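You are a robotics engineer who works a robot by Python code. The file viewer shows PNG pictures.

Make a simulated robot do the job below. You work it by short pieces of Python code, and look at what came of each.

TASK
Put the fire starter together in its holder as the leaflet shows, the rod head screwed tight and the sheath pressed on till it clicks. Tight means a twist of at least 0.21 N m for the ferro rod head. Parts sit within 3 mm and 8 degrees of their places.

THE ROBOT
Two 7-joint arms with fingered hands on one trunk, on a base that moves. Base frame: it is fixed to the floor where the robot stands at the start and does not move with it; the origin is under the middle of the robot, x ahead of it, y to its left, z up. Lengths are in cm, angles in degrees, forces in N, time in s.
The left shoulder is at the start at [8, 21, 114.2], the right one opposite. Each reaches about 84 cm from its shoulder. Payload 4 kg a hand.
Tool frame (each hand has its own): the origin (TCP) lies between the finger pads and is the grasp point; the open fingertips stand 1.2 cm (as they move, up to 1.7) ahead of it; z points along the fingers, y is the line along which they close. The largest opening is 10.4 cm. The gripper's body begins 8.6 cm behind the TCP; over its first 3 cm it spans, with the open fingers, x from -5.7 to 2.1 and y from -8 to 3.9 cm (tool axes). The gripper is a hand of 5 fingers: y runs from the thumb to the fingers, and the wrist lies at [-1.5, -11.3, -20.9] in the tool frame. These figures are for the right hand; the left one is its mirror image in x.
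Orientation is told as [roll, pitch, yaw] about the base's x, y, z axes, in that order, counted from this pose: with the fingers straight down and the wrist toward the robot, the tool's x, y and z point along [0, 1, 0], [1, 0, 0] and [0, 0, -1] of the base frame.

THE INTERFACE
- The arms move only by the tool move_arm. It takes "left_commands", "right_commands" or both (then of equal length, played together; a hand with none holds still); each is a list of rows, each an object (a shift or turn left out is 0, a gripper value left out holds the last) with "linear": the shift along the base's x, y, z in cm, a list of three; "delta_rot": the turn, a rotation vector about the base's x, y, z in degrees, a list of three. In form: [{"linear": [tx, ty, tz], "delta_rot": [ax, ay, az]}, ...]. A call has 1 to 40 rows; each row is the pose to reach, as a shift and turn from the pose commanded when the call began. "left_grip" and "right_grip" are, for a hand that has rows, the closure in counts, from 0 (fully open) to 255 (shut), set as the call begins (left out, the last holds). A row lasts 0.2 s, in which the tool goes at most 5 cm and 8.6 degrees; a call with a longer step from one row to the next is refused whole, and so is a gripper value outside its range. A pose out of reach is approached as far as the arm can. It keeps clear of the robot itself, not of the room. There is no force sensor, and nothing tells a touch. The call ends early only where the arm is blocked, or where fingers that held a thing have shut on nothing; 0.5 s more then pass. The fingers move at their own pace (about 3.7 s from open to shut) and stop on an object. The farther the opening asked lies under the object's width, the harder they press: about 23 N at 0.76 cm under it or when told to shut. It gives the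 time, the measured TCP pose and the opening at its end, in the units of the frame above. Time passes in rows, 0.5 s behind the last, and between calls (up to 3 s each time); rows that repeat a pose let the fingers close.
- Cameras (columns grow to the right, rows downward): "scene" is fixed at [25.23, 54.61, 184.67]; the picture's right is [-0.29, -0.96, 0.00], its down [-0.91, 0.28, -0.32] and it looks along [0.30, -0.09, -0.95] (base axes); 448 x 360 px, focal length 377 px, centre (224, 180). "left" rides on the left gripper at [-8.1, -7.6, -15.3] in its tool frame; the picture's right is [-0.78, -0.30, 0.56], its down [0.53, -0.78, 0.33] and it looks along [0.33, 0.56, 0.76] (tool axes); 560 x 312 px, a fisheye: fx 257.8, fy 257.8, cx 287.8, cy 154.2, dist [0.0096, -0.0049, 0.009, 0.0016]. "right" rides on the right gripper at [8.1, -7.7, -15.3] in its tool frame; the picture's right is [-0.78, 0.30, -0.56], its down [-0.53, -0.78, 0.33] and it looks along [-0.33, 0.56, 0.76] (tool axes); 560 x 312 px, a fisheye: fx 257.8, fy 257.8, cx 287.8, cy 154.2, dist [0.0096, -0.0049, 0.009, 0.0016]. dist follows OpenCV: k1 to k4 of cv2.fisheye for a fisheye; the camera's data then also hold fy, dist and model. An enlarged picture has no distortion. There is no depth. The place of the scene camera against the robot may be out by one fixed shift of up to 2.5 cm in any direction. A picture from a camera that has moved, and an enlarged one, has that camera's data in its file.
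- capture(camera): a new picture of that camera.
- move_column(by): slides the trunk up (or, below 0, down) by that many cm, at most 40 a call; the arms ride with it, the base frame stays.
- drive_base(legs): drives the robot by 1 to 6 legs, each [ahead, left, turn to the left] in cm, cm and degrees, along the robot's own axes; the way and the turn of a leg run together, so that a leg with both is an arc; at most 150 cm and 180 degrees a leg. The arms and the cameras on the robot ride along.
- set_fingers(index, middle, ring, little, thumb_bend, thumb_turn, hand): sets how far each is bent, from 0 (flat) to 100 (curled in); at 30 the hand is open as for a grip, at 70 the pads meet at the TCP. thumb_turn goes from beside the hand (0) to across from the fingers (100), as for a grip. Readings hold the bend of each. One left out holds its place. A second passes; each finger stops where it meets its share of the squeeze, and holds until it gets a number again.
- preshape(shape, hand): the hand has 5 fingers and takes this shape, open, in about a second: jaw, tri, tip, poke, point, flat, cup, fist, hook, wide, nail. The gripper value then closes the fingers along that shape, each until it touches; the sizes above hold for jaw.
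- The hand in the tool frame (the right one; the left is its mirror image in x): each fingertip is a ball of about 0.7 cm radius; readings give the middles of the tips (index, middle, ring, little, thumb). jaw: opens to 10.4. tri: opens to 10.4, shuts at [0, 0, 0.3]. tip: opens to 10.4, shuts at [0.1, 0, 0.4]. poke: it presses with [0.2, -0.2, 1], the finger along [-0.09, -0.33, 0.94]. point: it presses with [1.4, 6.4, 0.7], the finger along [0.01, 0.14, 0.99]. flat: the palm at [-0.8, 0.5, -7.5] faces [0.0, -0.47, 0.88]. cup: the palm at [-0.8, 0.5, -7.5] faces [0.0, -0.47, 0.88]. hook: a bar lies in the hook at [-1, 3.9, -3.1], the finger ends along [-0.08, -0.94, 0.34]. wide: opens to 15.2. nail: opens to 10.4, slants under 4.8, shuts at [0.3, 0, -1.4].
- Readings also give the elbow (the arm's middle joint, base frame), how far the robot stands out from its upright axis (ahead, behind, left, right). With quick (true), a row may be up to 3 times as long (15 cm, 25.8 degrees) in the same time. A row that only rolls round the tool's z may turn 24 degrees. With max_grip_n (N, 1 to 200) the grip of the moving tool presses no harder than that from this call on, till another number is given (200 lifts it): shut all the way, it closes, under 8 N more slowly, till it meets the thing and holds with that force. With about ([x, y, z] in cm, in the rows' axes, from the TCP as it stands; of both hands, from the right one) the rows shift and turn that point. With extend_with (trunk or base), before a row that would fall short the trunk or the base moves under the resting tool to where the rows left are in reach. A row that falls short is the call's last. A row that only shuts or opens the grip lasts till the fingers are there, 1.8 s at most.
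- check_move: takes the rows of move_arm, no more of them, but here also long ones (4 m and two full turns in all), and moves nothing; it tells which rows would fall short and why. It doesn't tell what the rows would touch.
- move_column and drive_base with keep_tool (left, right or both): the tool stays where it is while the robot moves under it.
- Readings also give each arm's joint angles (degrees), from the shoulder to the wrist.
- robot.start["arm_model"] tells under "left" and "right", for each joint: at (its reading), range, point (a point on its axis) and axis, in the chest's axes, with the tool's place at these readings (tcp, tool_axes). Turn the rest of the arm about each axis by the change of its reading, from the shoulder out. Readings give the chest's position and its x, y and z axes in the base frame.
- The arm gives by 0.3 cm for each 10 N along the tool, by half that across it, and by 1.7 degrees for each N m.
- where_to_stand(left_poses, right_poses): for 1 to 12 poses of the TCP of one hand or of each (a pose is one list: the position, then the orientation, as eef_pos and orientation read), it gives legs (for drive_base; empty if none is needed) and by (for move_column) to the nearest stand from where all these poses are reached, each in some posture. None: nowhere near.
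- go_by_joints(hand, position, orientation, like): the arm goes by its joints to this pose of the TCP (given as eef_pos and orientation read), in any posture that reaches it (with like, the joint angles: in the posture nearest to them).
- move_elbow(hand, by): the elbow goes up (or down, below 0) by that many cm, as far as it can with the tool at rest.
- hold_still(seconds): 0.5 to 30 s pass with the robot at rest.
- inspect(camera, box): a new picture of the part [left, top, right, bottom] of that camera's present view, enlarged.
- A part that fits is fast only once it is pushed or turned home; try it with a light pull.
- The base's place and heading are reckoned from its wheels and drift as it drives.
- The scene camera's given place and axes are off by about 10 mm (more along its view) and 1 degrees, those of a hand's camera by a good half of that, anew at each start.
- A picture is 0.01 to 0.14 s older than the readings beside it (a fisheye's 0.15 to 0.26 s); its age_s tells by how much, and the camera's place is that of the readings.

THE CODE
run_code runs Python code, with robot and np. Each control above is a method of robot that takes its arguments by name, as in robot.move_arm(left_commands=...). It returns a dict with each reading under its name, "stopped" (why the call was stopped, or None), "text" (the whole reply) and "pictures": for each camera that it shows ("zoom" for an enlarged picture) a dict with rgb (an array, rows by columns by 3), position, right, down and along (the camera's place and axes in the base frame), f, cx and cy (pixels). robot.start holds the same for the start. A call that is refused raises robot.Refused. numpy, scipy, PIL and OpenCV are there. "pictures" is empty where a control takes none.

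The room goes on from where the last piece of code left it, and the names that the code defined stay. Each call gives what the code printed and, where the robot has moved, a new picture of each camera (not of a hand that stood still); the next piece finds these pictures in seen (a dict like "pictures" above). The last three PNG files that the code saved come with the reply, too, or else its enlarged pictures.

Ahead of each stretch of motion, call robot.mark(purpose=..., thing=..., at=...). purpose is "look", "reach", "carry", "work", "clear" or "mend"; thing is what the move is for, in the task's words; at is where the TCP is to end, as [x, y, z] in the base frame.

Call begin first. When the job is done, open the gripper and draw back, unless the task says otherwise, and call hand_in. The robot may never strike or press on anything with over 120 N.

Request:
begin()

```text
The code runs in /workdir/runs/start0.
t: 0.0
left_eef_pos: [29.97, 43.7, 104.96]
left_orientation: [-0.1, 0.2, 0.0]
left_finger_gap: 10.38
left_shape: jaw
left_bend: [30.0, 30.0, 30.0, 30.0, 30.0, 97.0]
left_fingertips: [[-0.59, 5.7, 0.34], [1.14, 5.95, 0.39], [2.8, 6.0, -0.01], [4.34, 5.74, -1.87], [-0.04, -5.89, 0.24]]
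left_joint angles: [-79.9, -66.5, 143.3, 115.4, 84.8, -109.6, 0.6]
left_elbow: [2.07, 47.4, 100.56]
right_eef_pos: [51.39, 3.41, 105.85]
right_orientation: [-0.1, 0.1, 0.0]
right_finger_gap: 10.37
right_shape: jaw
right_bend: [30.0, 30.0, 30.0, 30.0, 30.0, 97.0]
right_fingertips: [[0.59, 5.77, 0.33], [-1.15, 5.87, 0.35], [-2.87, 5.81, -0.05], [-4.23, 5.73, -1.85], [-0.04, -5.88, 0.23]]
right_joint angles: [-51.0, 67.6, 22.0, 86.1, -44.0, -109.2, 5.4]
right_elbow: [24.27, 0.77, 101.07]
trunk travel left (down, up): [-51.7, 32.3]
robot x, y, heading: [-0.02, -0.04, -0.1]
stands out: [59.0, 27.0, 53.7, 29.9]
chest position: [0.13, 0.27, 114.2]
chest axes: [[1.0, 0.0, -0.0018], [0.0, 1.0, -0.0019], [0.0018, 0.0019, 1.0]]
at 0 s; pictures: scene, right, left
```

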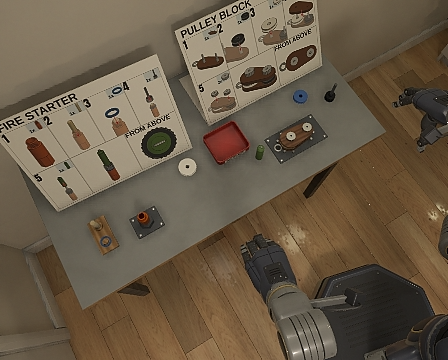

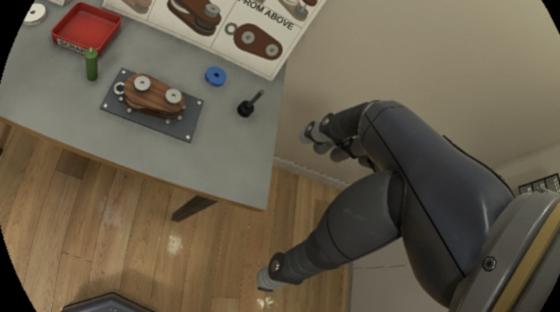

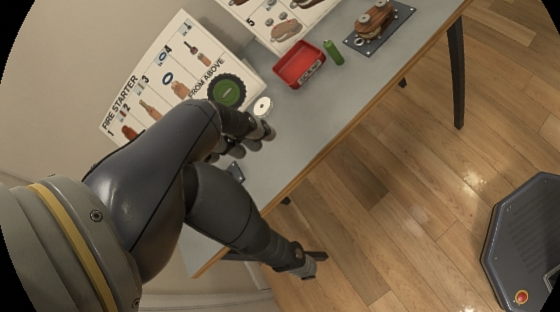

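```python
from PIL import Image
def save(p,name,scale=1):
    im=Image.fromarray(np.asarray(p['rgb']).astype(np.uint8))
    if scale!=1: im=im.resize((int(im.width*scale),int(im.height*scale)),Image.LANCZOS)
    im.save(name)
def insp(cam,box,name,scale=1):
    r=robot.inspect(camera=cam,box=box)
    p=r['pictures']['zoom']
    save(p,name,scale)
    return p
p=insp('scene',[0,50,200,215],'a.png',2)
print({k:(v if k!='rgb' else v.shape) for k,v in p.items()})
p=insp('scene',[75,190,175,270],'b.png',2)
p=insp('scene',[170,110,280,190],'c.png',2)
print(robot.start.keys())
print(robot.start['arm_model'])
```

```text
{'position': array([ 25.23,  54.61, 184.67]), 'right': array([-0.2945, -0.9557,  0.    ]), 'down': array([-0.9068,  0.2795, -0.3155]), 'along': array([ 0.3015, -0.0929, -0.9489]), 'f': 822.6, 'cx': 488.7, 'cy': 283.6, 'age_s': 0.047, 'rgb': (360, 448, 3)}
dict_keys(['stopped', 'text', 't', 'left_eef_pos', 'left_orientation', 'left_finger_gap', 'left_shape', 'left_bend', 'left_fingertips', 'left_joint angles', 'left_elbow', 'right_eef_pos', 'right_orientation', 'right_finger_gap', 'right_shape', 'right_bend', 'right_fingertips', 'right_joint angles', 'right_elbow', 'trunk travel left (down, up)', 'robot x, y, heading', 'stands out', 'chest position', 'chest axes', 'pictures', 'arm_model'])
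{'left': {'at': [-79.88, -66.51, 143.31, 115.41, 84.79, -109.65, 0.55], 'range': [[-107.0, 107.0], [-66.0, 124.0], [-147.0, 147.0], [2.0, 147.0], [-164.0, 164.0], [-115.0, 115.0], [-172.0, 172.0]], 'point': [[7.78, 20.77, 7.06], [7.8, 20.78, 0.06], [6.35, 28.91, -3.51], [1.92, 47.05, -13.32], [7.02, 44.97, -5.21], [18.2, 44.76, 11.85], [22.43, 44.77, 6.27]], 'axis': [[-0.0018, -0.0019, 1.0], [-0.9845, -0.1756, -0.0021], [0.1604, -0.9037, 0.3971], [0.8322, -0.0925, -0.5466], [-0.5482, 0.0101, -0.8363], [-0.007, -0.9999, -0.0075], [-0.6033, -0.0017, 0.7975]], 'slides': [False, False, False, False, False, False, False], 'tcp': [29.59, 43.3, -9.05], 'tool_axes': [[-0.0006, 1.0, 0.0017], [1.0, 0.0006, 0.0018], [0.0018, 0.0017, -1.0]]}, 'right': {'at': [-51.02, 67.61, 22.03, 86.12, -44.02, -109.23, 5.35], 'range': [[-107.0, 107.0], [-66.0, 124.0], [-147.0, 147.0], [2.0, 147.0], [-164.0, 164.0], [-115.0, 115.0], [-172.0, 172.0]], 'point': [[7.79, -21.23, 6.98], [7.8, -21.22, -0.02], [13.04, -14.74, -3.42], [24.24, 0.29, -13.09], [28.43, -0.32, -4.25], [39.66, 1.43, 12.7], [43.89, 1.44, 7.12]], 'axis': [[0.0018, 0.0019, -1.0], [0.7773, -0.6291, 0.0002], [0.5823, 0.7194, -0.3786], [0.6313, -0.6936, -0.347], [0.5505, 0.0856, 0.8305], [0.0744, -0.9958, 0.0534], [0.6038, 0.0024, -0.7971]], 'slides': [False, False, False, False, False, False, False], 'tcp': [51.06, 2.99, -8.19], 'tool_axes': [[0.0, 1.0, 0.003], [1.0, 0.0, 0.0025], [0.0025, 0.003, -1.0]]}}
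at 0 s; pictures: a.png, b.png, c.png
```

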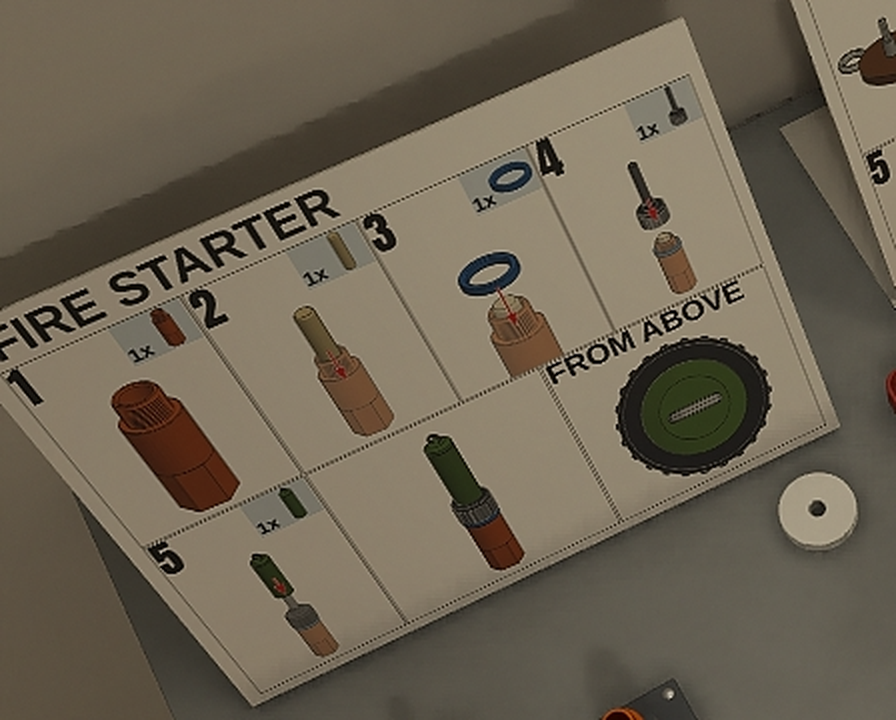

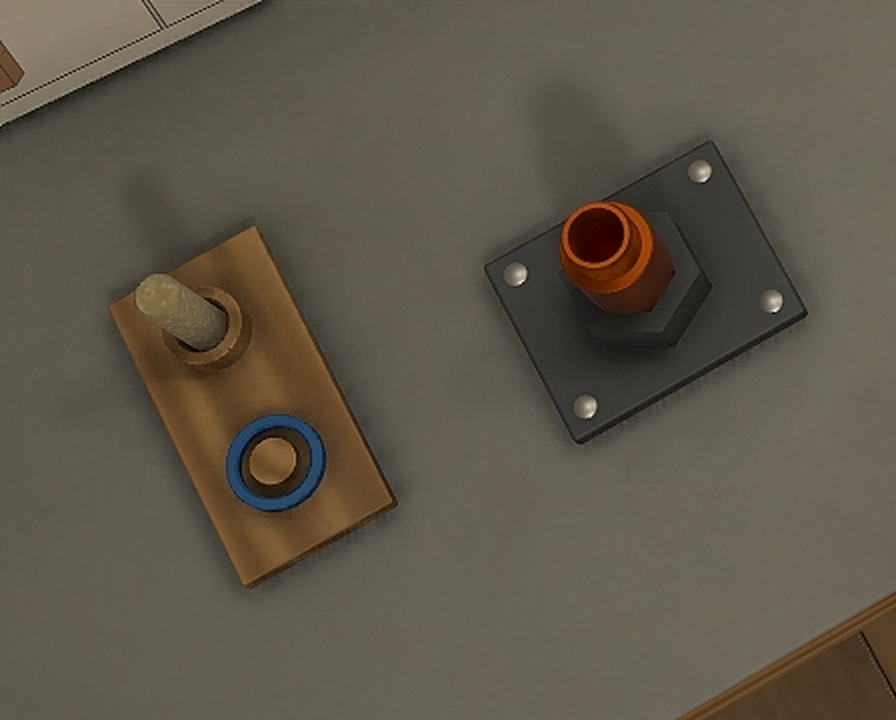

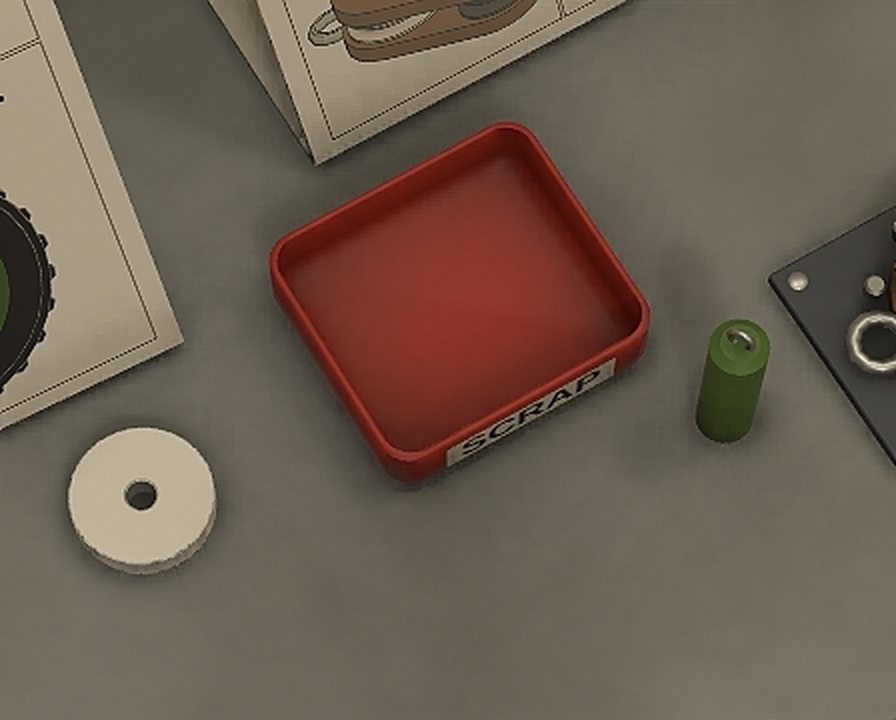

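```python
p=insp('scene',[280,68,355,128],'a.png',2)
p=insp('scene',[95,60,180,140],'b.png',2)
p=insp('scene',[10,105,130,210],'c.png',2)
```

```text
at 0 s; pictures: a.png, b.png, c.png
```

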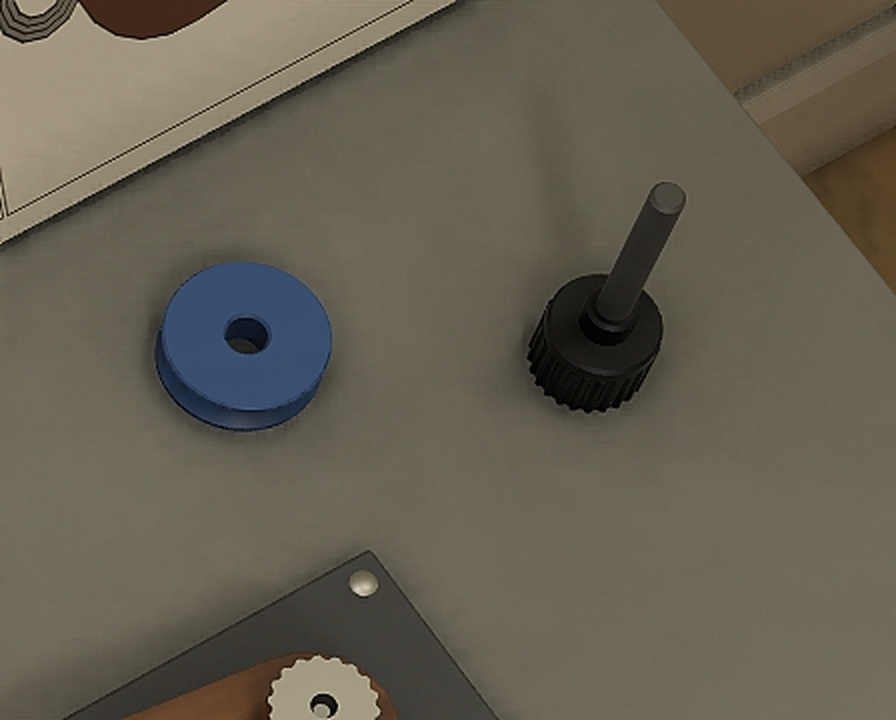

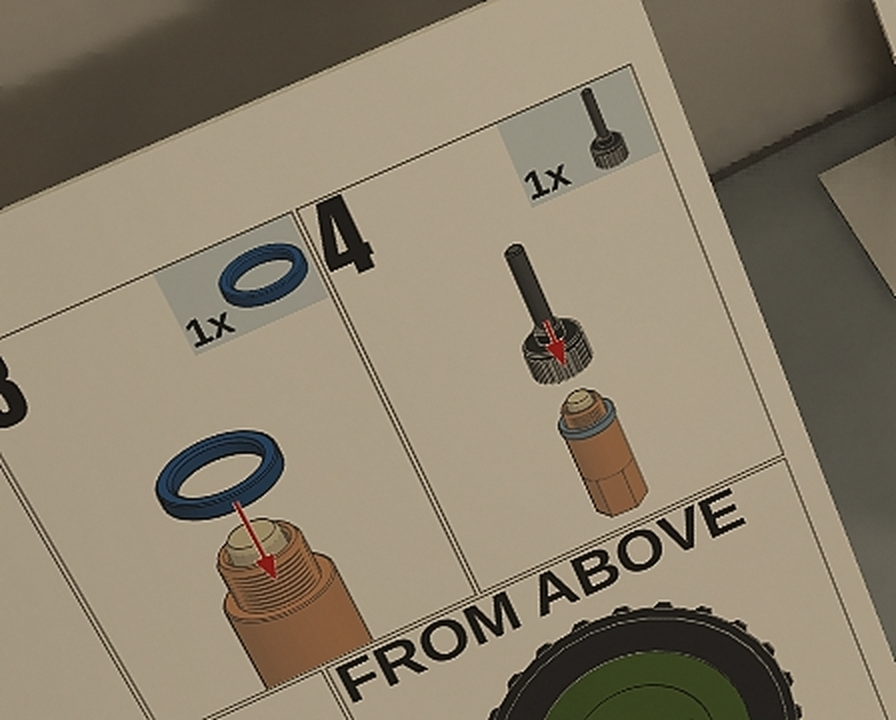

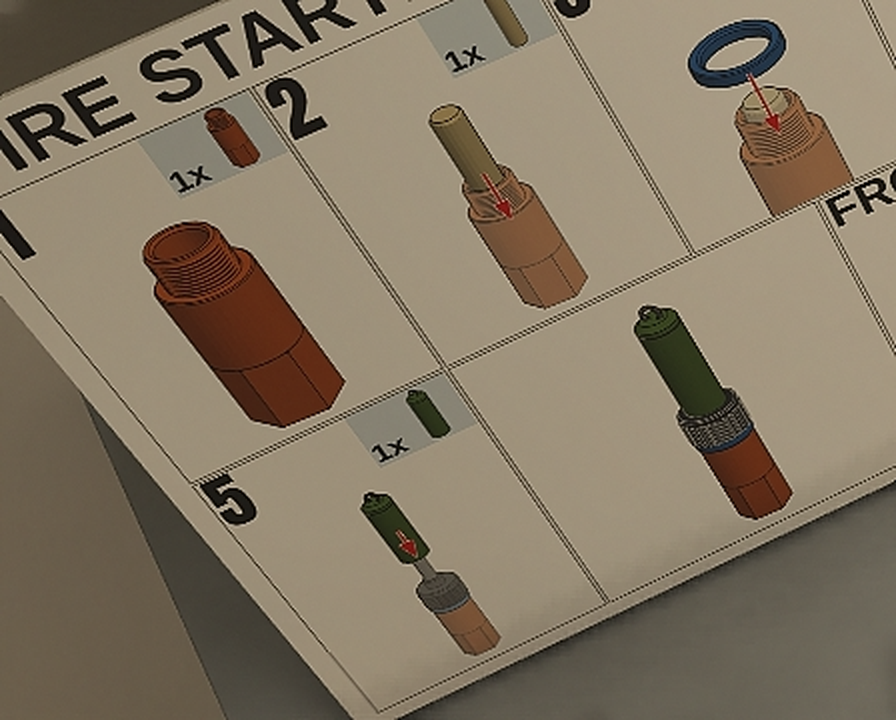

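```python
import cv2
from scipy.spatial.transform import Rotation as Rot
from scipy.optimize import least_squares
np.set_printoptions(precision=2,suppress=True,linewidth=150)
def axes(p):
    M=np.array([p['right'],p['down'],p['along']],float)
    u,s,vt=np.linalg.svd(M); return u@vt
def ray(p,u,v):
    M=axes(p)
    if p.get('dist') is not None:
        K=np.array([[p['f'],0,p['cx']],[0,p.get('fy',p['f']),p['cy']],[0,0,1.]])
        x,y=cv2.fisheye.undistortPoints(np.array([[[u,v]]],float),K,np.array(p['dist'],float))[0,0]
    else:
        x,y=(u-p['cx'])/p['f'],(v-p['cy'])/p['f']
    d=M.T@np.array([x,y,1.]); return np.array(p['position'],float),d/np.linalg.norm(d)
def proj(p,X):
    X=np.atleast_2d(np.array(X,float)); c=(X-np.array(p['position']))@axes(p).T
    if p.get('dist') is not None:
        r=np.hypot(c[:,0],c[:,1]); th=np.arctan2(r,c[:,2]); k=p['dist']
        td=th*(1+k[0]*th**2+k[1]*th**4+k[2]*th**6+k[3]*th**8)
        o=np.c_[p['f']*td*c[:,0]/r+p['cx'],p['f']*td*c[:,1]/r+p['cy']]
    else:
        o=np.c_[p['f']*c[:,0]/c[:,2]+p['cx'],p['f']*c[:,1]/c[:,2]+p['cy']]
    return o if len(o)>1 else o[0]
def tri(rays):
    A=np.zeros((3,3));b=np.zeros(3)
    for o,d in rays:
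        P=np.eye(3)-np.outer(d,d);A+=P;b+=P@o
    X=np.linalg.solve(A,b)
    return X,[float(np.round(np.linalg.norm(np.cross(X-o,d)),2)) for o,d in rays]
def atz(r,z):
    o,d=r; return o+d*(z-o[2])/d[2]
S0=robot.start['pictures']
for k in S0: print(k,{a:b for a,b in S0[k].items() if a!='rgb'})
print(tri([ray(S0['scene'],187.3,166.5),ray(S0['left'],262.5,105),ray(S0['right'],35,12)]))
print(tri([ray(S0['scene'],261,148),ray(S0['left'],327,42),ray(S0['right'],91,52)]))
zs1=insp('scene',[250,100,340,172],'a.png',2)
zl1=insp('left',[310,0,430,70],'b.png',2)
zr1=insp('right',[70,40,270,152],'c.png',2)
for z in (zs1,zl1,zr1): print({a:(b if a!='rgb' else b.shape) for a,b in z.items()})
```

```text
scene {'position': array([ 25.23,  54.61, 184.67]), 'right': array([-0.29, -0.96,  0.  ]), 'down': array([-0.91,  0.28, -0.32]), 'along': array([ 0.3 , -0.09, -0.95]), 'f': 377.0, 'cx': 224.0, 'cy': 180.0, 'age_s': 0.047}
right {'position': array([ 43.65,  11.43, 121.14]), 'right': array([ 0.3 , -0.78,  0.56]), 'down': array([-0.78, -0.54, -0.33]), 'along': array([ 0.56, -0.33, -0.76]), 'f': 257.8, 'cx': 287.8, 'cy': 154.2, 'fy': 257.8, 'dist': array([ 0.01, -0.  ,  0.01,  0.  ]), 'model': 'fisheye', 'age_s': 0.205}
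left {'position': array([ 22.43,  35.55, 120.19]), 'right': array([-0.3 , -0.78, -0.55]), 'down': array([-0.78,  0.53, -0.33]), 'along': array([ 0.55,  0.33, -0.76]), 'f': 257.8, 'cx': 287.8, 'cy': 154.2, 'fy': 257.8, 'dist': array([ 0.01, -0.  ,  0.01,  0.  ]), 'model': 'fisheye', 'age_s': 0.225}
(array([65.37, 53.46, 82.32]), [0.52, 0.19, 0.44])
(array([62.37, 32.9 , 87.99]), [0.59, 0.66, 0.48])
{'position': array([ 25.23,  54.61, 184.67]), 'right': array([-0.29, -0.96,  0.  ]), 'down': array([-0.91,  0.28, -0.32]), 'along': array([ 0.3 , -0.09, -0.95]), 'f': 1876.7, 'cx': -129.4, 'cy': 399.0, 'age_s': 0.047, 'rgb': (360, 448, 3)}
{'position': array([ 22.43,  35.55, 120.19]), 'right': array([-0.3 , -0.78, -0.55]), 'down': array([-0.78,  0.53, -0.33]), 'along': array([ 0.55,  0.33, -0.76]), 'f': 903.6, 'cx': -81.1, 'cy': 780.7, 'age_s': 0.225, 'rgb': (560, 560, 3)}
{'position': array([ 43.65,  11.43, 121.14]), 'right': array([ 0.3 , -0.78,  0.56]), 'down': array([-0.78, -0.54, -0.33]), 'along': array([ 0.56, -0.33, -0.76]), 'f': 487.0, 'cx': 593.6, 'cy': 437.5, 'age_s': 0.205, 'rgb': (560, 560, 3)}
at 0 s; pictures: a.png, b.png, c.png
```

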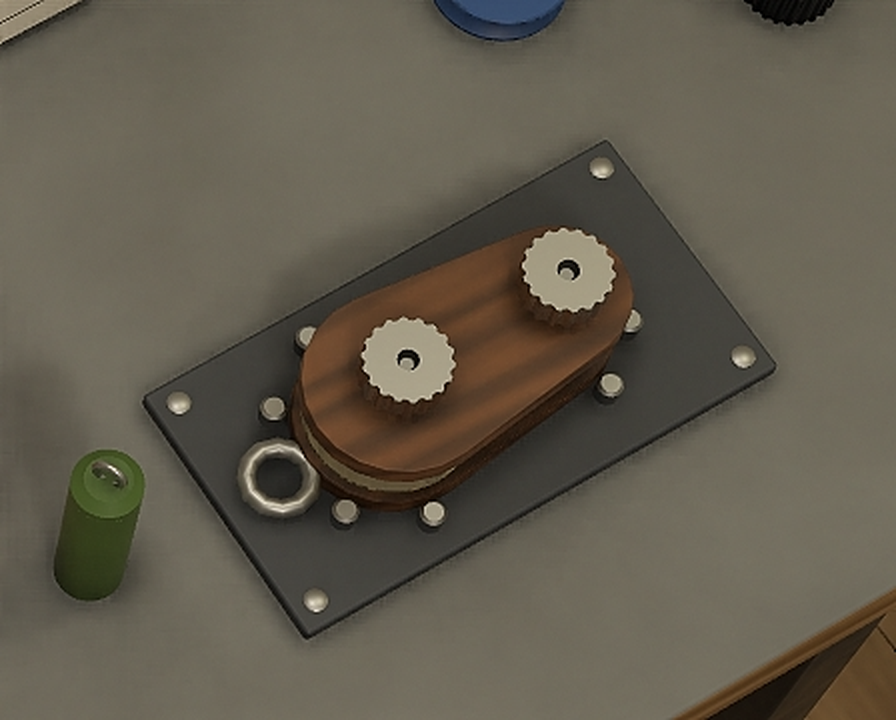

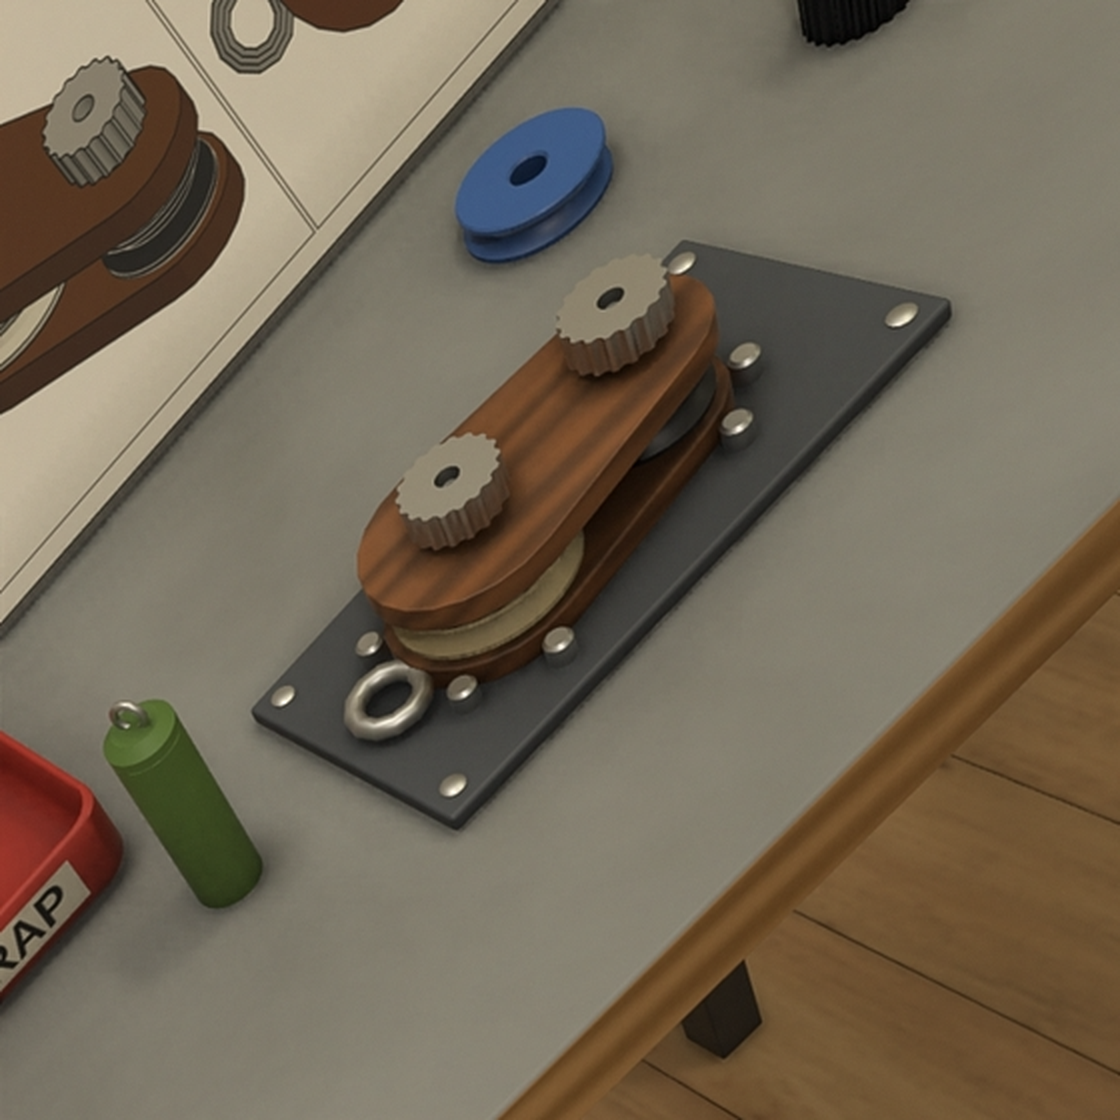

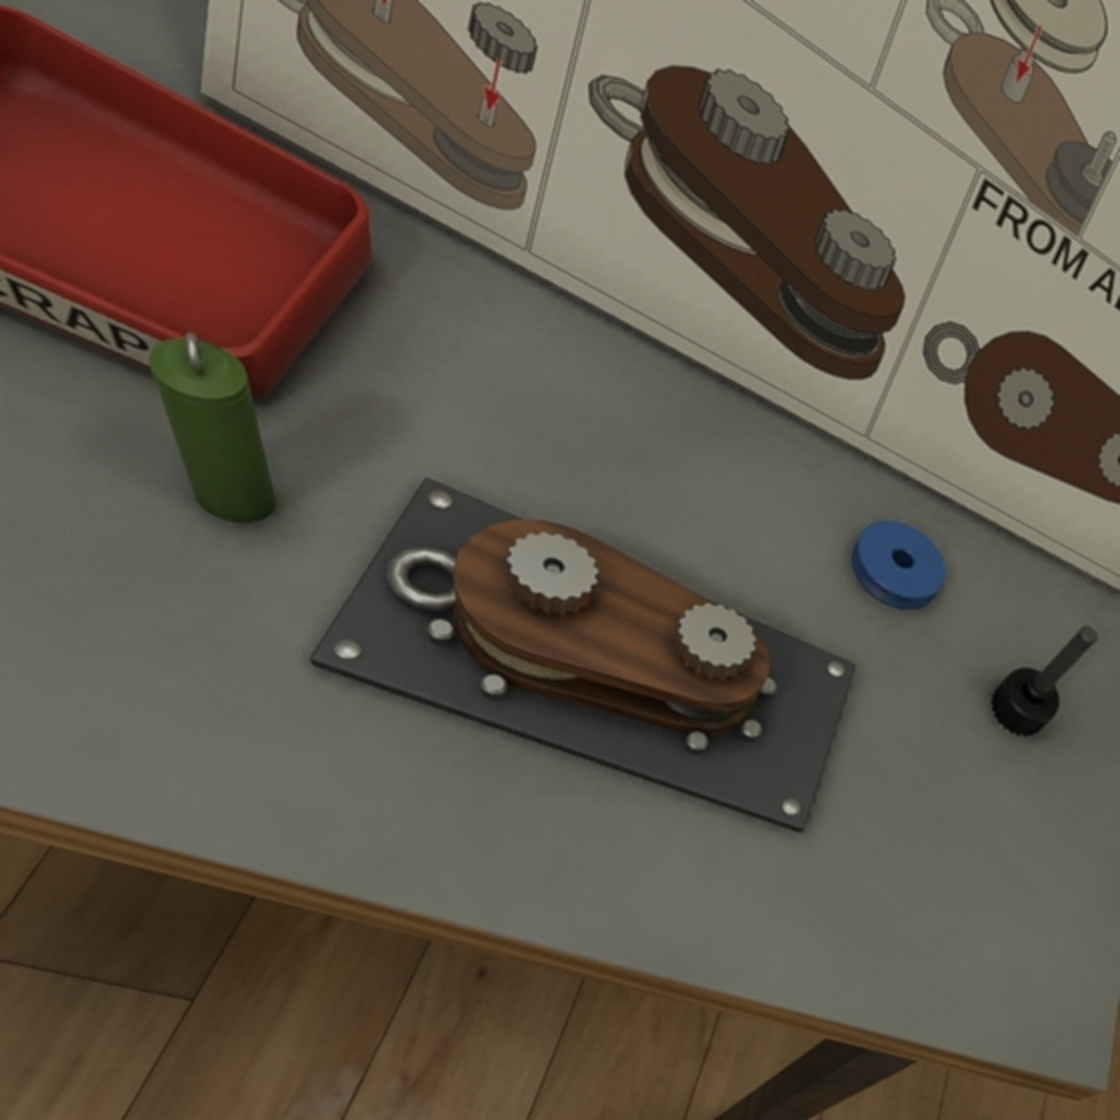

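```python
R0=np.array([[0,1,0],[1,0,0],[0,0,-1.]]).T
def ori2R(o): return Rot.from_euler('xyz',o,degrees=True).as_matrix()@R0
def R2ori(R): return Rot.from_matrix(R@R0.T).as_euler('xyz',degrees=True)
ST=dict(robot.start)
pts={'pA':((178,403),(283,696),(440,499)),
'pB':((315,600),(453,785),(347,649)),
'pC':((742,356),(901,315),(791,806)),
'pD':((601,168),(681,263),(836,668)),
'n1':((408,360),(447,476),(553,565)),
'n2':((568,270),(610,298),(717,634)),
'cB':((307,634),(458,822),(312,658)),
'cC':((776,366),(951,300),(804,827)),
}
for k,(a,b,c) in pts.items():
    rs=[ray(zs1,a[0]/2,a[1]/2),ray(zl1,b[0]/2,b[1]/2),ray(zr1,c[0]/2,c[1]/2)]
    print(k,tri(rs),tri(rs[1:]))
zl2=insp('left',[190,80,300,200],'a.png',2)
zr2=insp('right',[225,80,275,130],'b.png',2)
zs2=insp('scene',[80,145,210,265],'c.png',2)
```

```text
pA (array([66.36, 28.91, 82.05]), [0.67, 0.78, 0.51]) (array([67.79, 29.41, 80.64]), [0.15, 0.15])
pB (array([59.36, 27.15, 82.01]), [0.78, 0.84, 0.53]) (array([60.56, 27.58, 80.68]), [0.26, 0.26])
pC (array([63.1 , 12.49, 81.94]), [1.05, 1.11, 0.54]) (array([64.85, 12.45, 80.03]), [0.31, 0.31])
pD (array([70.03, 14.29, 82.06]), [0.94, 1.08, 0.54]) (array([72.22, 14.29, 79.97]), [0.19, 0.19])
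n1 (array([64.07, 23.35, 86.28]), [0.81, 0.91, 0.51]) (array([65.59, 23.74, 84.82]), [0.18, 0.18])
n2 (array([65.42, 18.03, 86.25]), [0.91, 1.02, 0.51]) (array([67.2 , 18.23, 84.57]), [0.21, 0.21])
cB (array([58.51, 27.65, 81.75]), [0.77, 0.77, 0.54]) (array([59.65, 28.08, 80.47]), [0.19, 0.19])
cC (array([62.59, 11.59, 81.81]), [1.08, 1.11, 0.58]) (array([64.37, 11.49, 79.86]), [0.28, 0.28])
at 0 s; pictures: a.png, b.png, c.png
```

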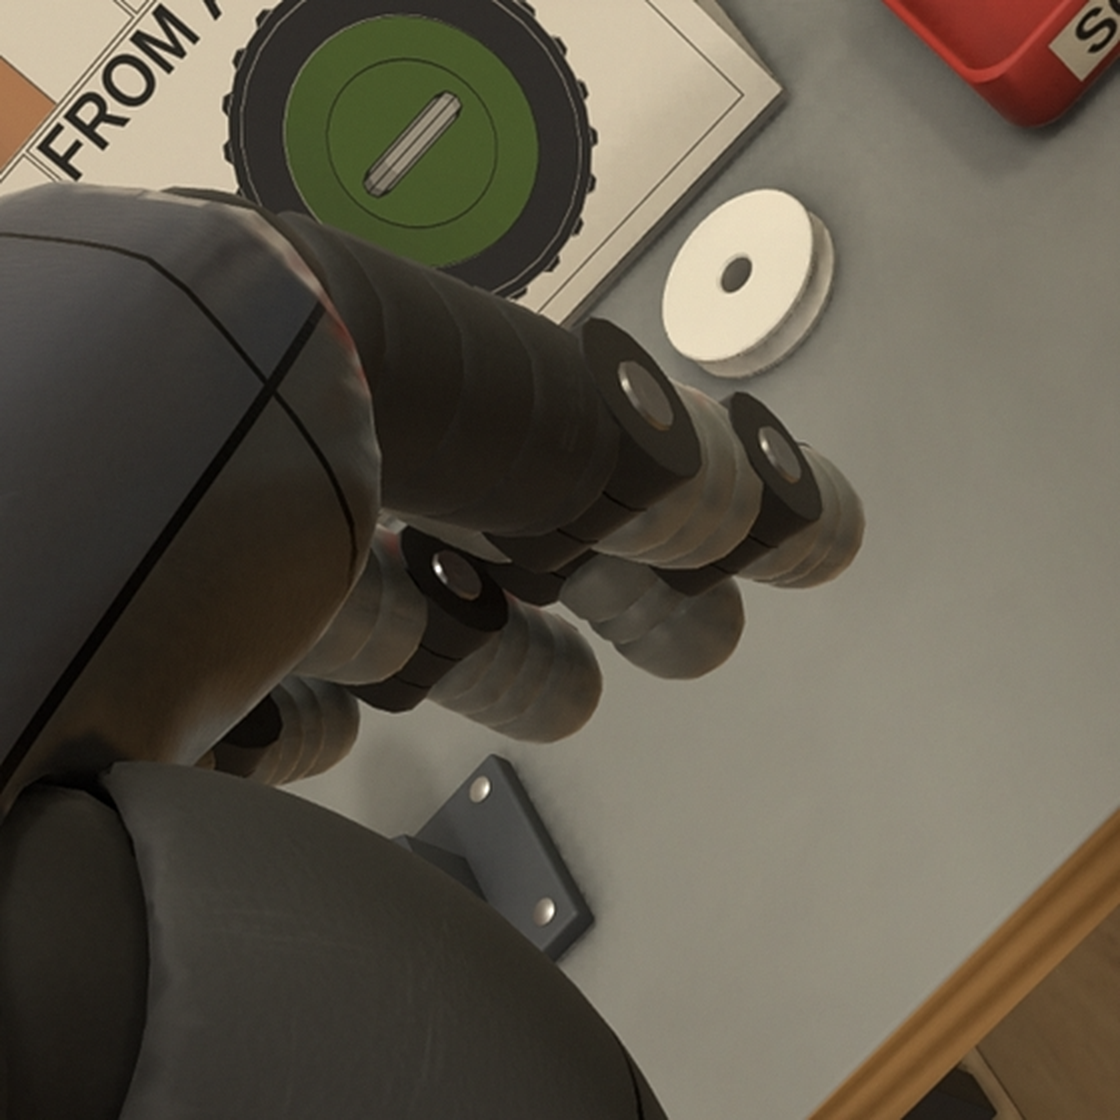

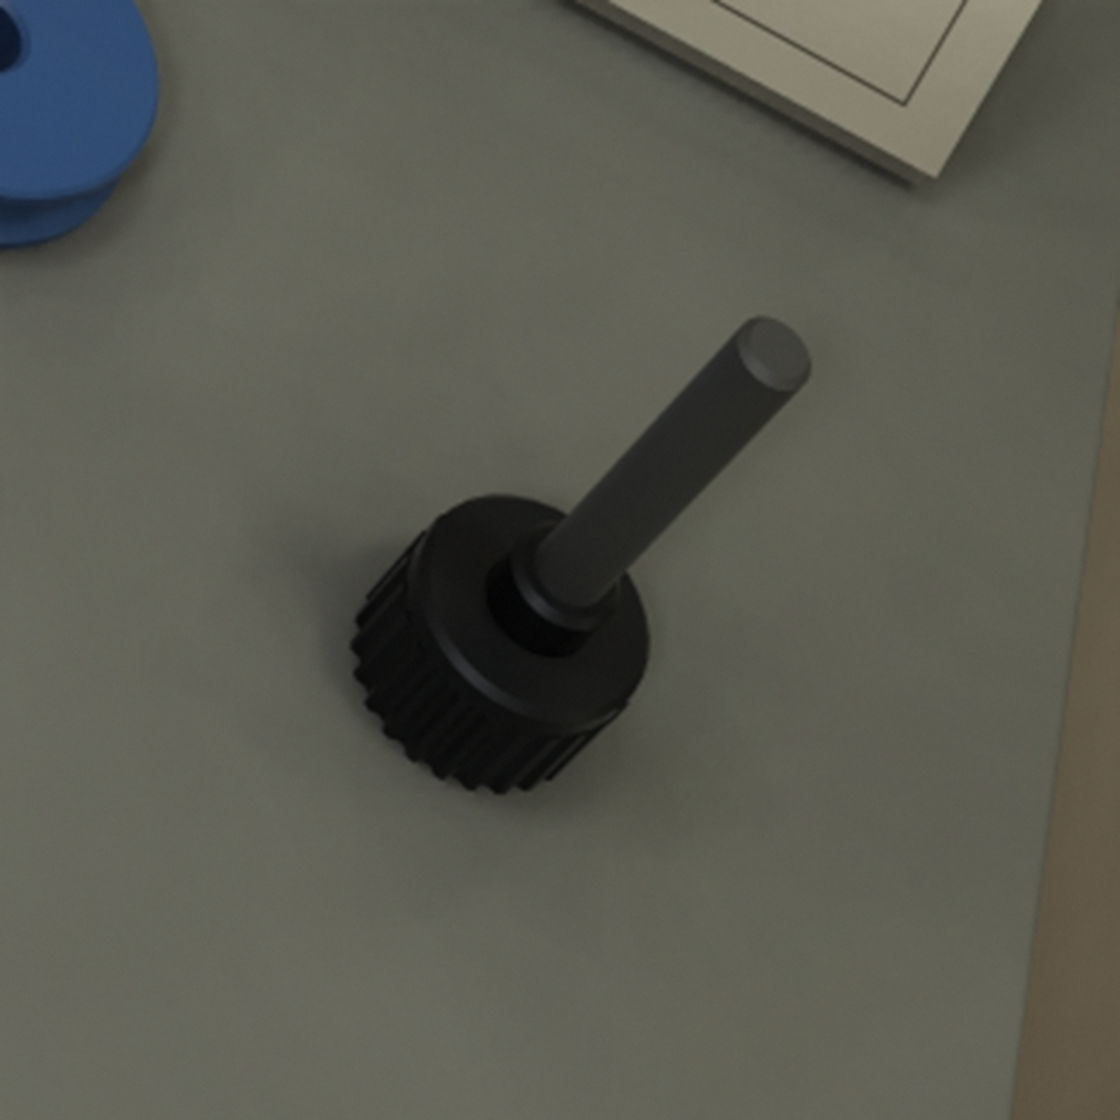

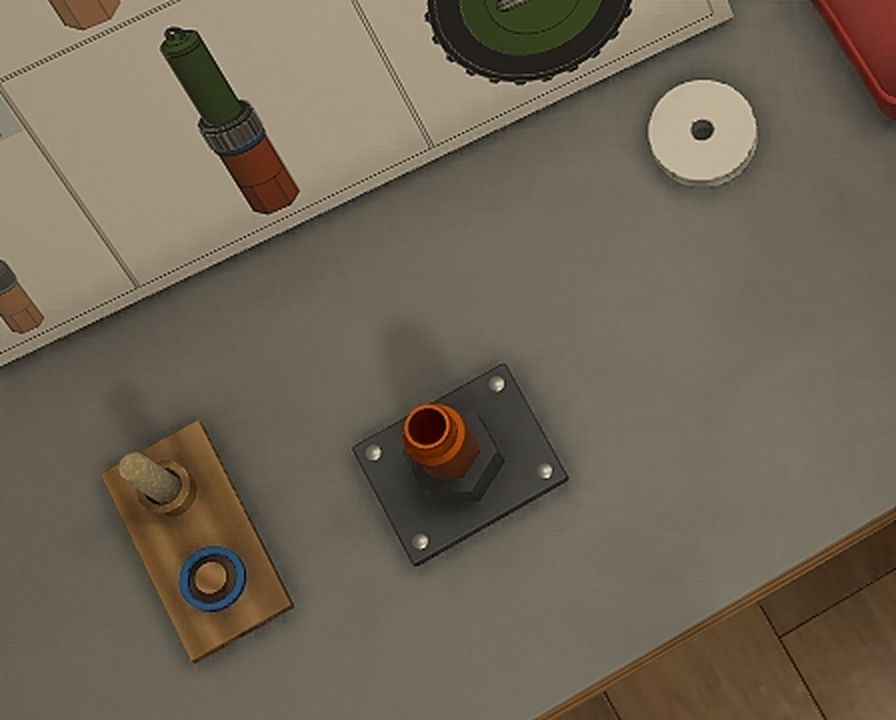

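```python
from PIL import ImageDraw
def toolpose(st,h): return np.array(st[h+'_eef_pos'],float),ori2R(st[h+'_orientation'])
def tips(st,h):
    p,R=toolpose(st,h); return p+np.array(st[h+'_fingertips'])@R.T
def sphere_outline(cam,C,r,n=40):
    d=C-cam['position'];L=np.linalg.norm(d);d=d/L
    a=np.cross(d,[0,0,1.]);a/=np.linalg.norm(a);b=np.cross(d,a)
    rr=r*np.sqrt(1-(r/L)**2);c=C-d*r*r/L
    t=np.linspace(0,2*np.pi,n);return c+rr*(np.outer(np.cos(t),a)+np.outer(np.sin(t),b))
def circ(C,r,ax=(0,0,1),n=48):
    ax=np.array(ax,float);ax/=np.linalg.norm(ax)
    a=np.cross(ax,[1,0,0.]) if abs(ax[0])<.9 else np.cross(ax,[0,1,0.]);a/=np.linalg.norm(a);b=np.cross(ax,a)
    t=np.linspace(0,2*np.pi,n);return np.array(C)+r*(np.outer(np.cos(t),a)+np.outer(np.sin(t),b))
def overlay(p,curves,name,scale=2,gamma=1.0,dots=True):
    rgb=(255*(np.asarray(p['rgb'])/255.)**gamma).astype(np.uint8)
    im=Image.fromarray(rgb);im=im.resize((int(im.width*scale),int(im.height*scale)),Image.LANCZOS);d=ImageDraw.Draw(im)
    for c in curves:
        uv=np.atleast_2d(proj(p,c))*scale
        for u,v in uv:
            if abs(u)<1e4 and abs(v)<1e4: d.ellipse([u-1,v-1,u+1,v+1],fill=(0,255,255))
    im.save(name)
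overlay(zl2,[sphere_outline(zl2,c,0.7) for c in tips(ST,'left')],'a.png')
zl3=robot.inspect(camera='left',box=[270,230,330,290])['pictures']['zoom']
overlay(zl3,[sphere_outline(zl3,c,0.7) for c in tips(ST,'left')],'b.png')
for n,uv,z in [('body',(428,425),87),('tinder',(133,465),87),('ring',(212,578),83),('white',(702,130),81.5),('leaf1',(0,365),80.5),('leaf2',(732,17),80.5),('edge',(896,515),80.5),('edge',(540,718),80.5)]:
    print(n,atz(ray(zs2,uv[0]/2,uv[1]/2),z))
```

```text
body [53.13 68.81 87.  ]
tinder [55.19 81.59 87.  ]
ring [50.28 80.27 83.  ]
white [65.08 53.53 81.5 ]
leaf1 [63.81 88.5  80.5 ]
leaf2 [70.83 50.49 80.5 ]
edge [44.42 49.96 80.5 ]
edge [40.31 68.01 80.5 ]
at 0 s; pictures: a.png, b.png
```

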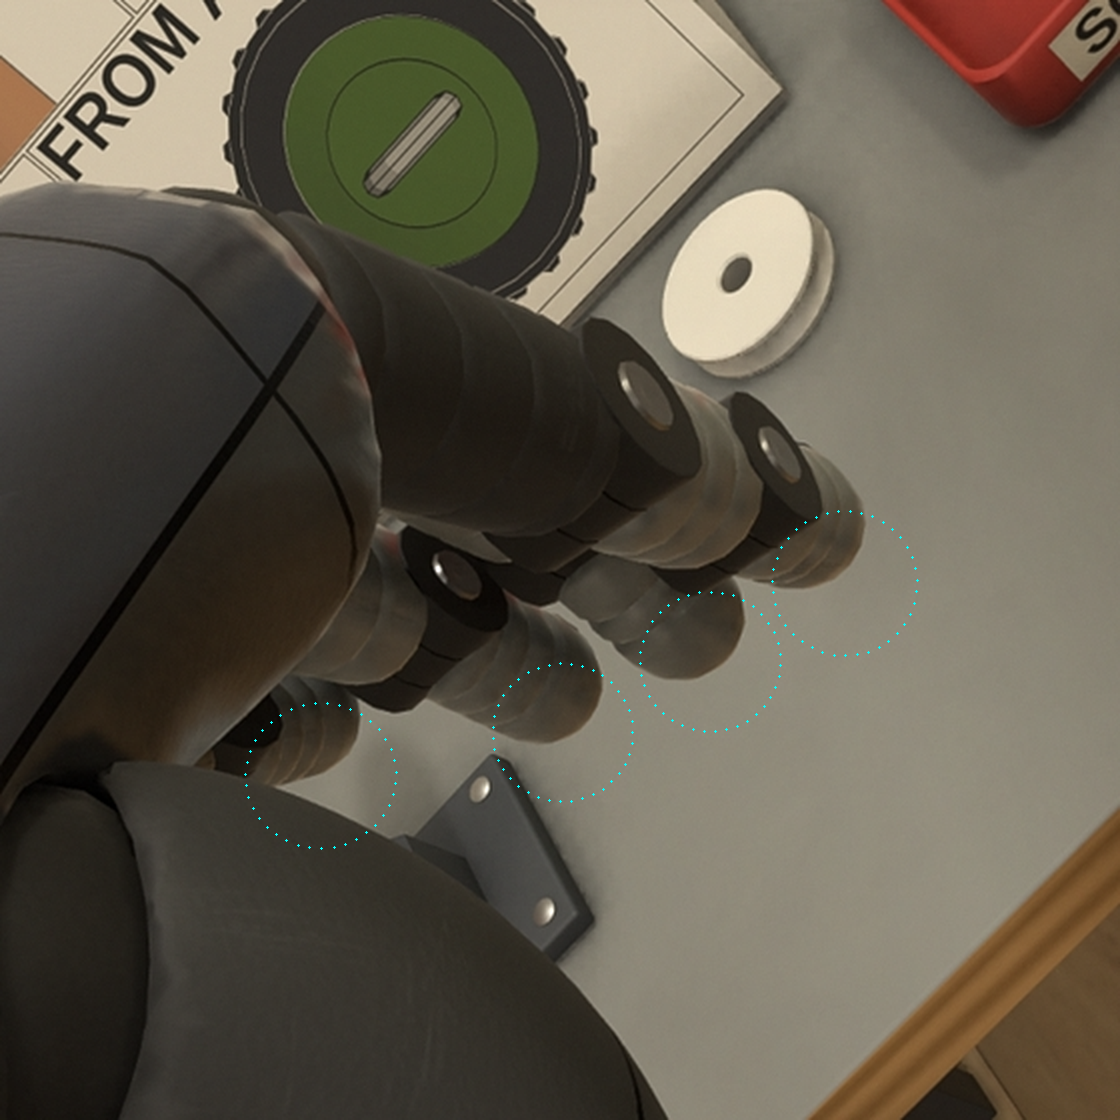

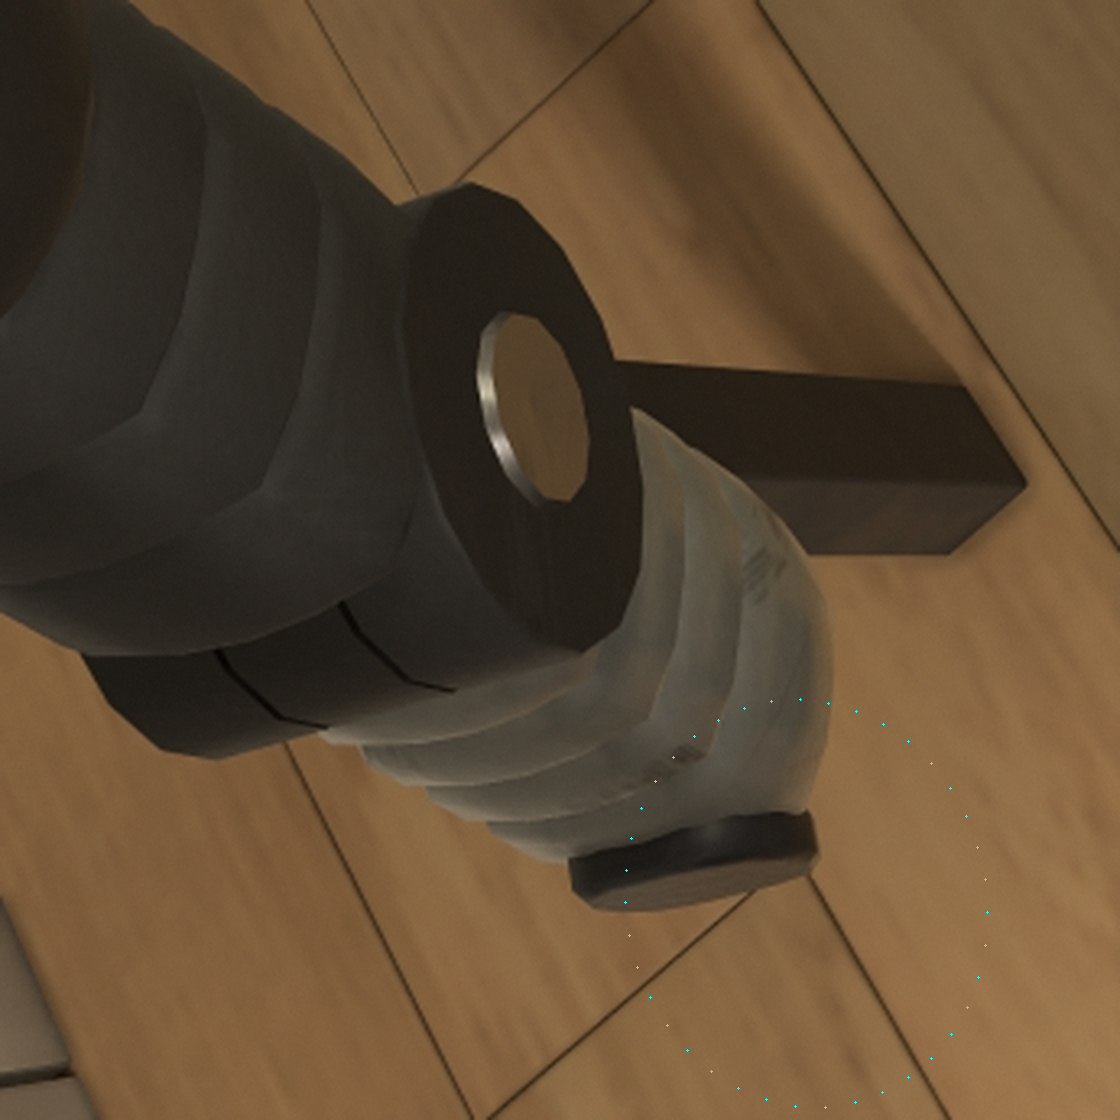

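```python
zr3=robot.inspect(camera='right',box=[295,100,385,180])['pictures']['zoom']
overlay(zr3,[sphere_outline(zr3,c,0.7) for c in tips(ST,'right')],'a.png')
zr4=robot.inspect(camera='right',box=[240,240,300,300])['pictures']['zoom']
overlay(zr4,[sphere_outline(zr4,c,0.7) for c in tips(ST,'right')],'b.png')
zr5=insp('right',[10,0,70,50],'c.png',2)
```

```text
at 0 s; pictures: a.png, b.png, c.png
```

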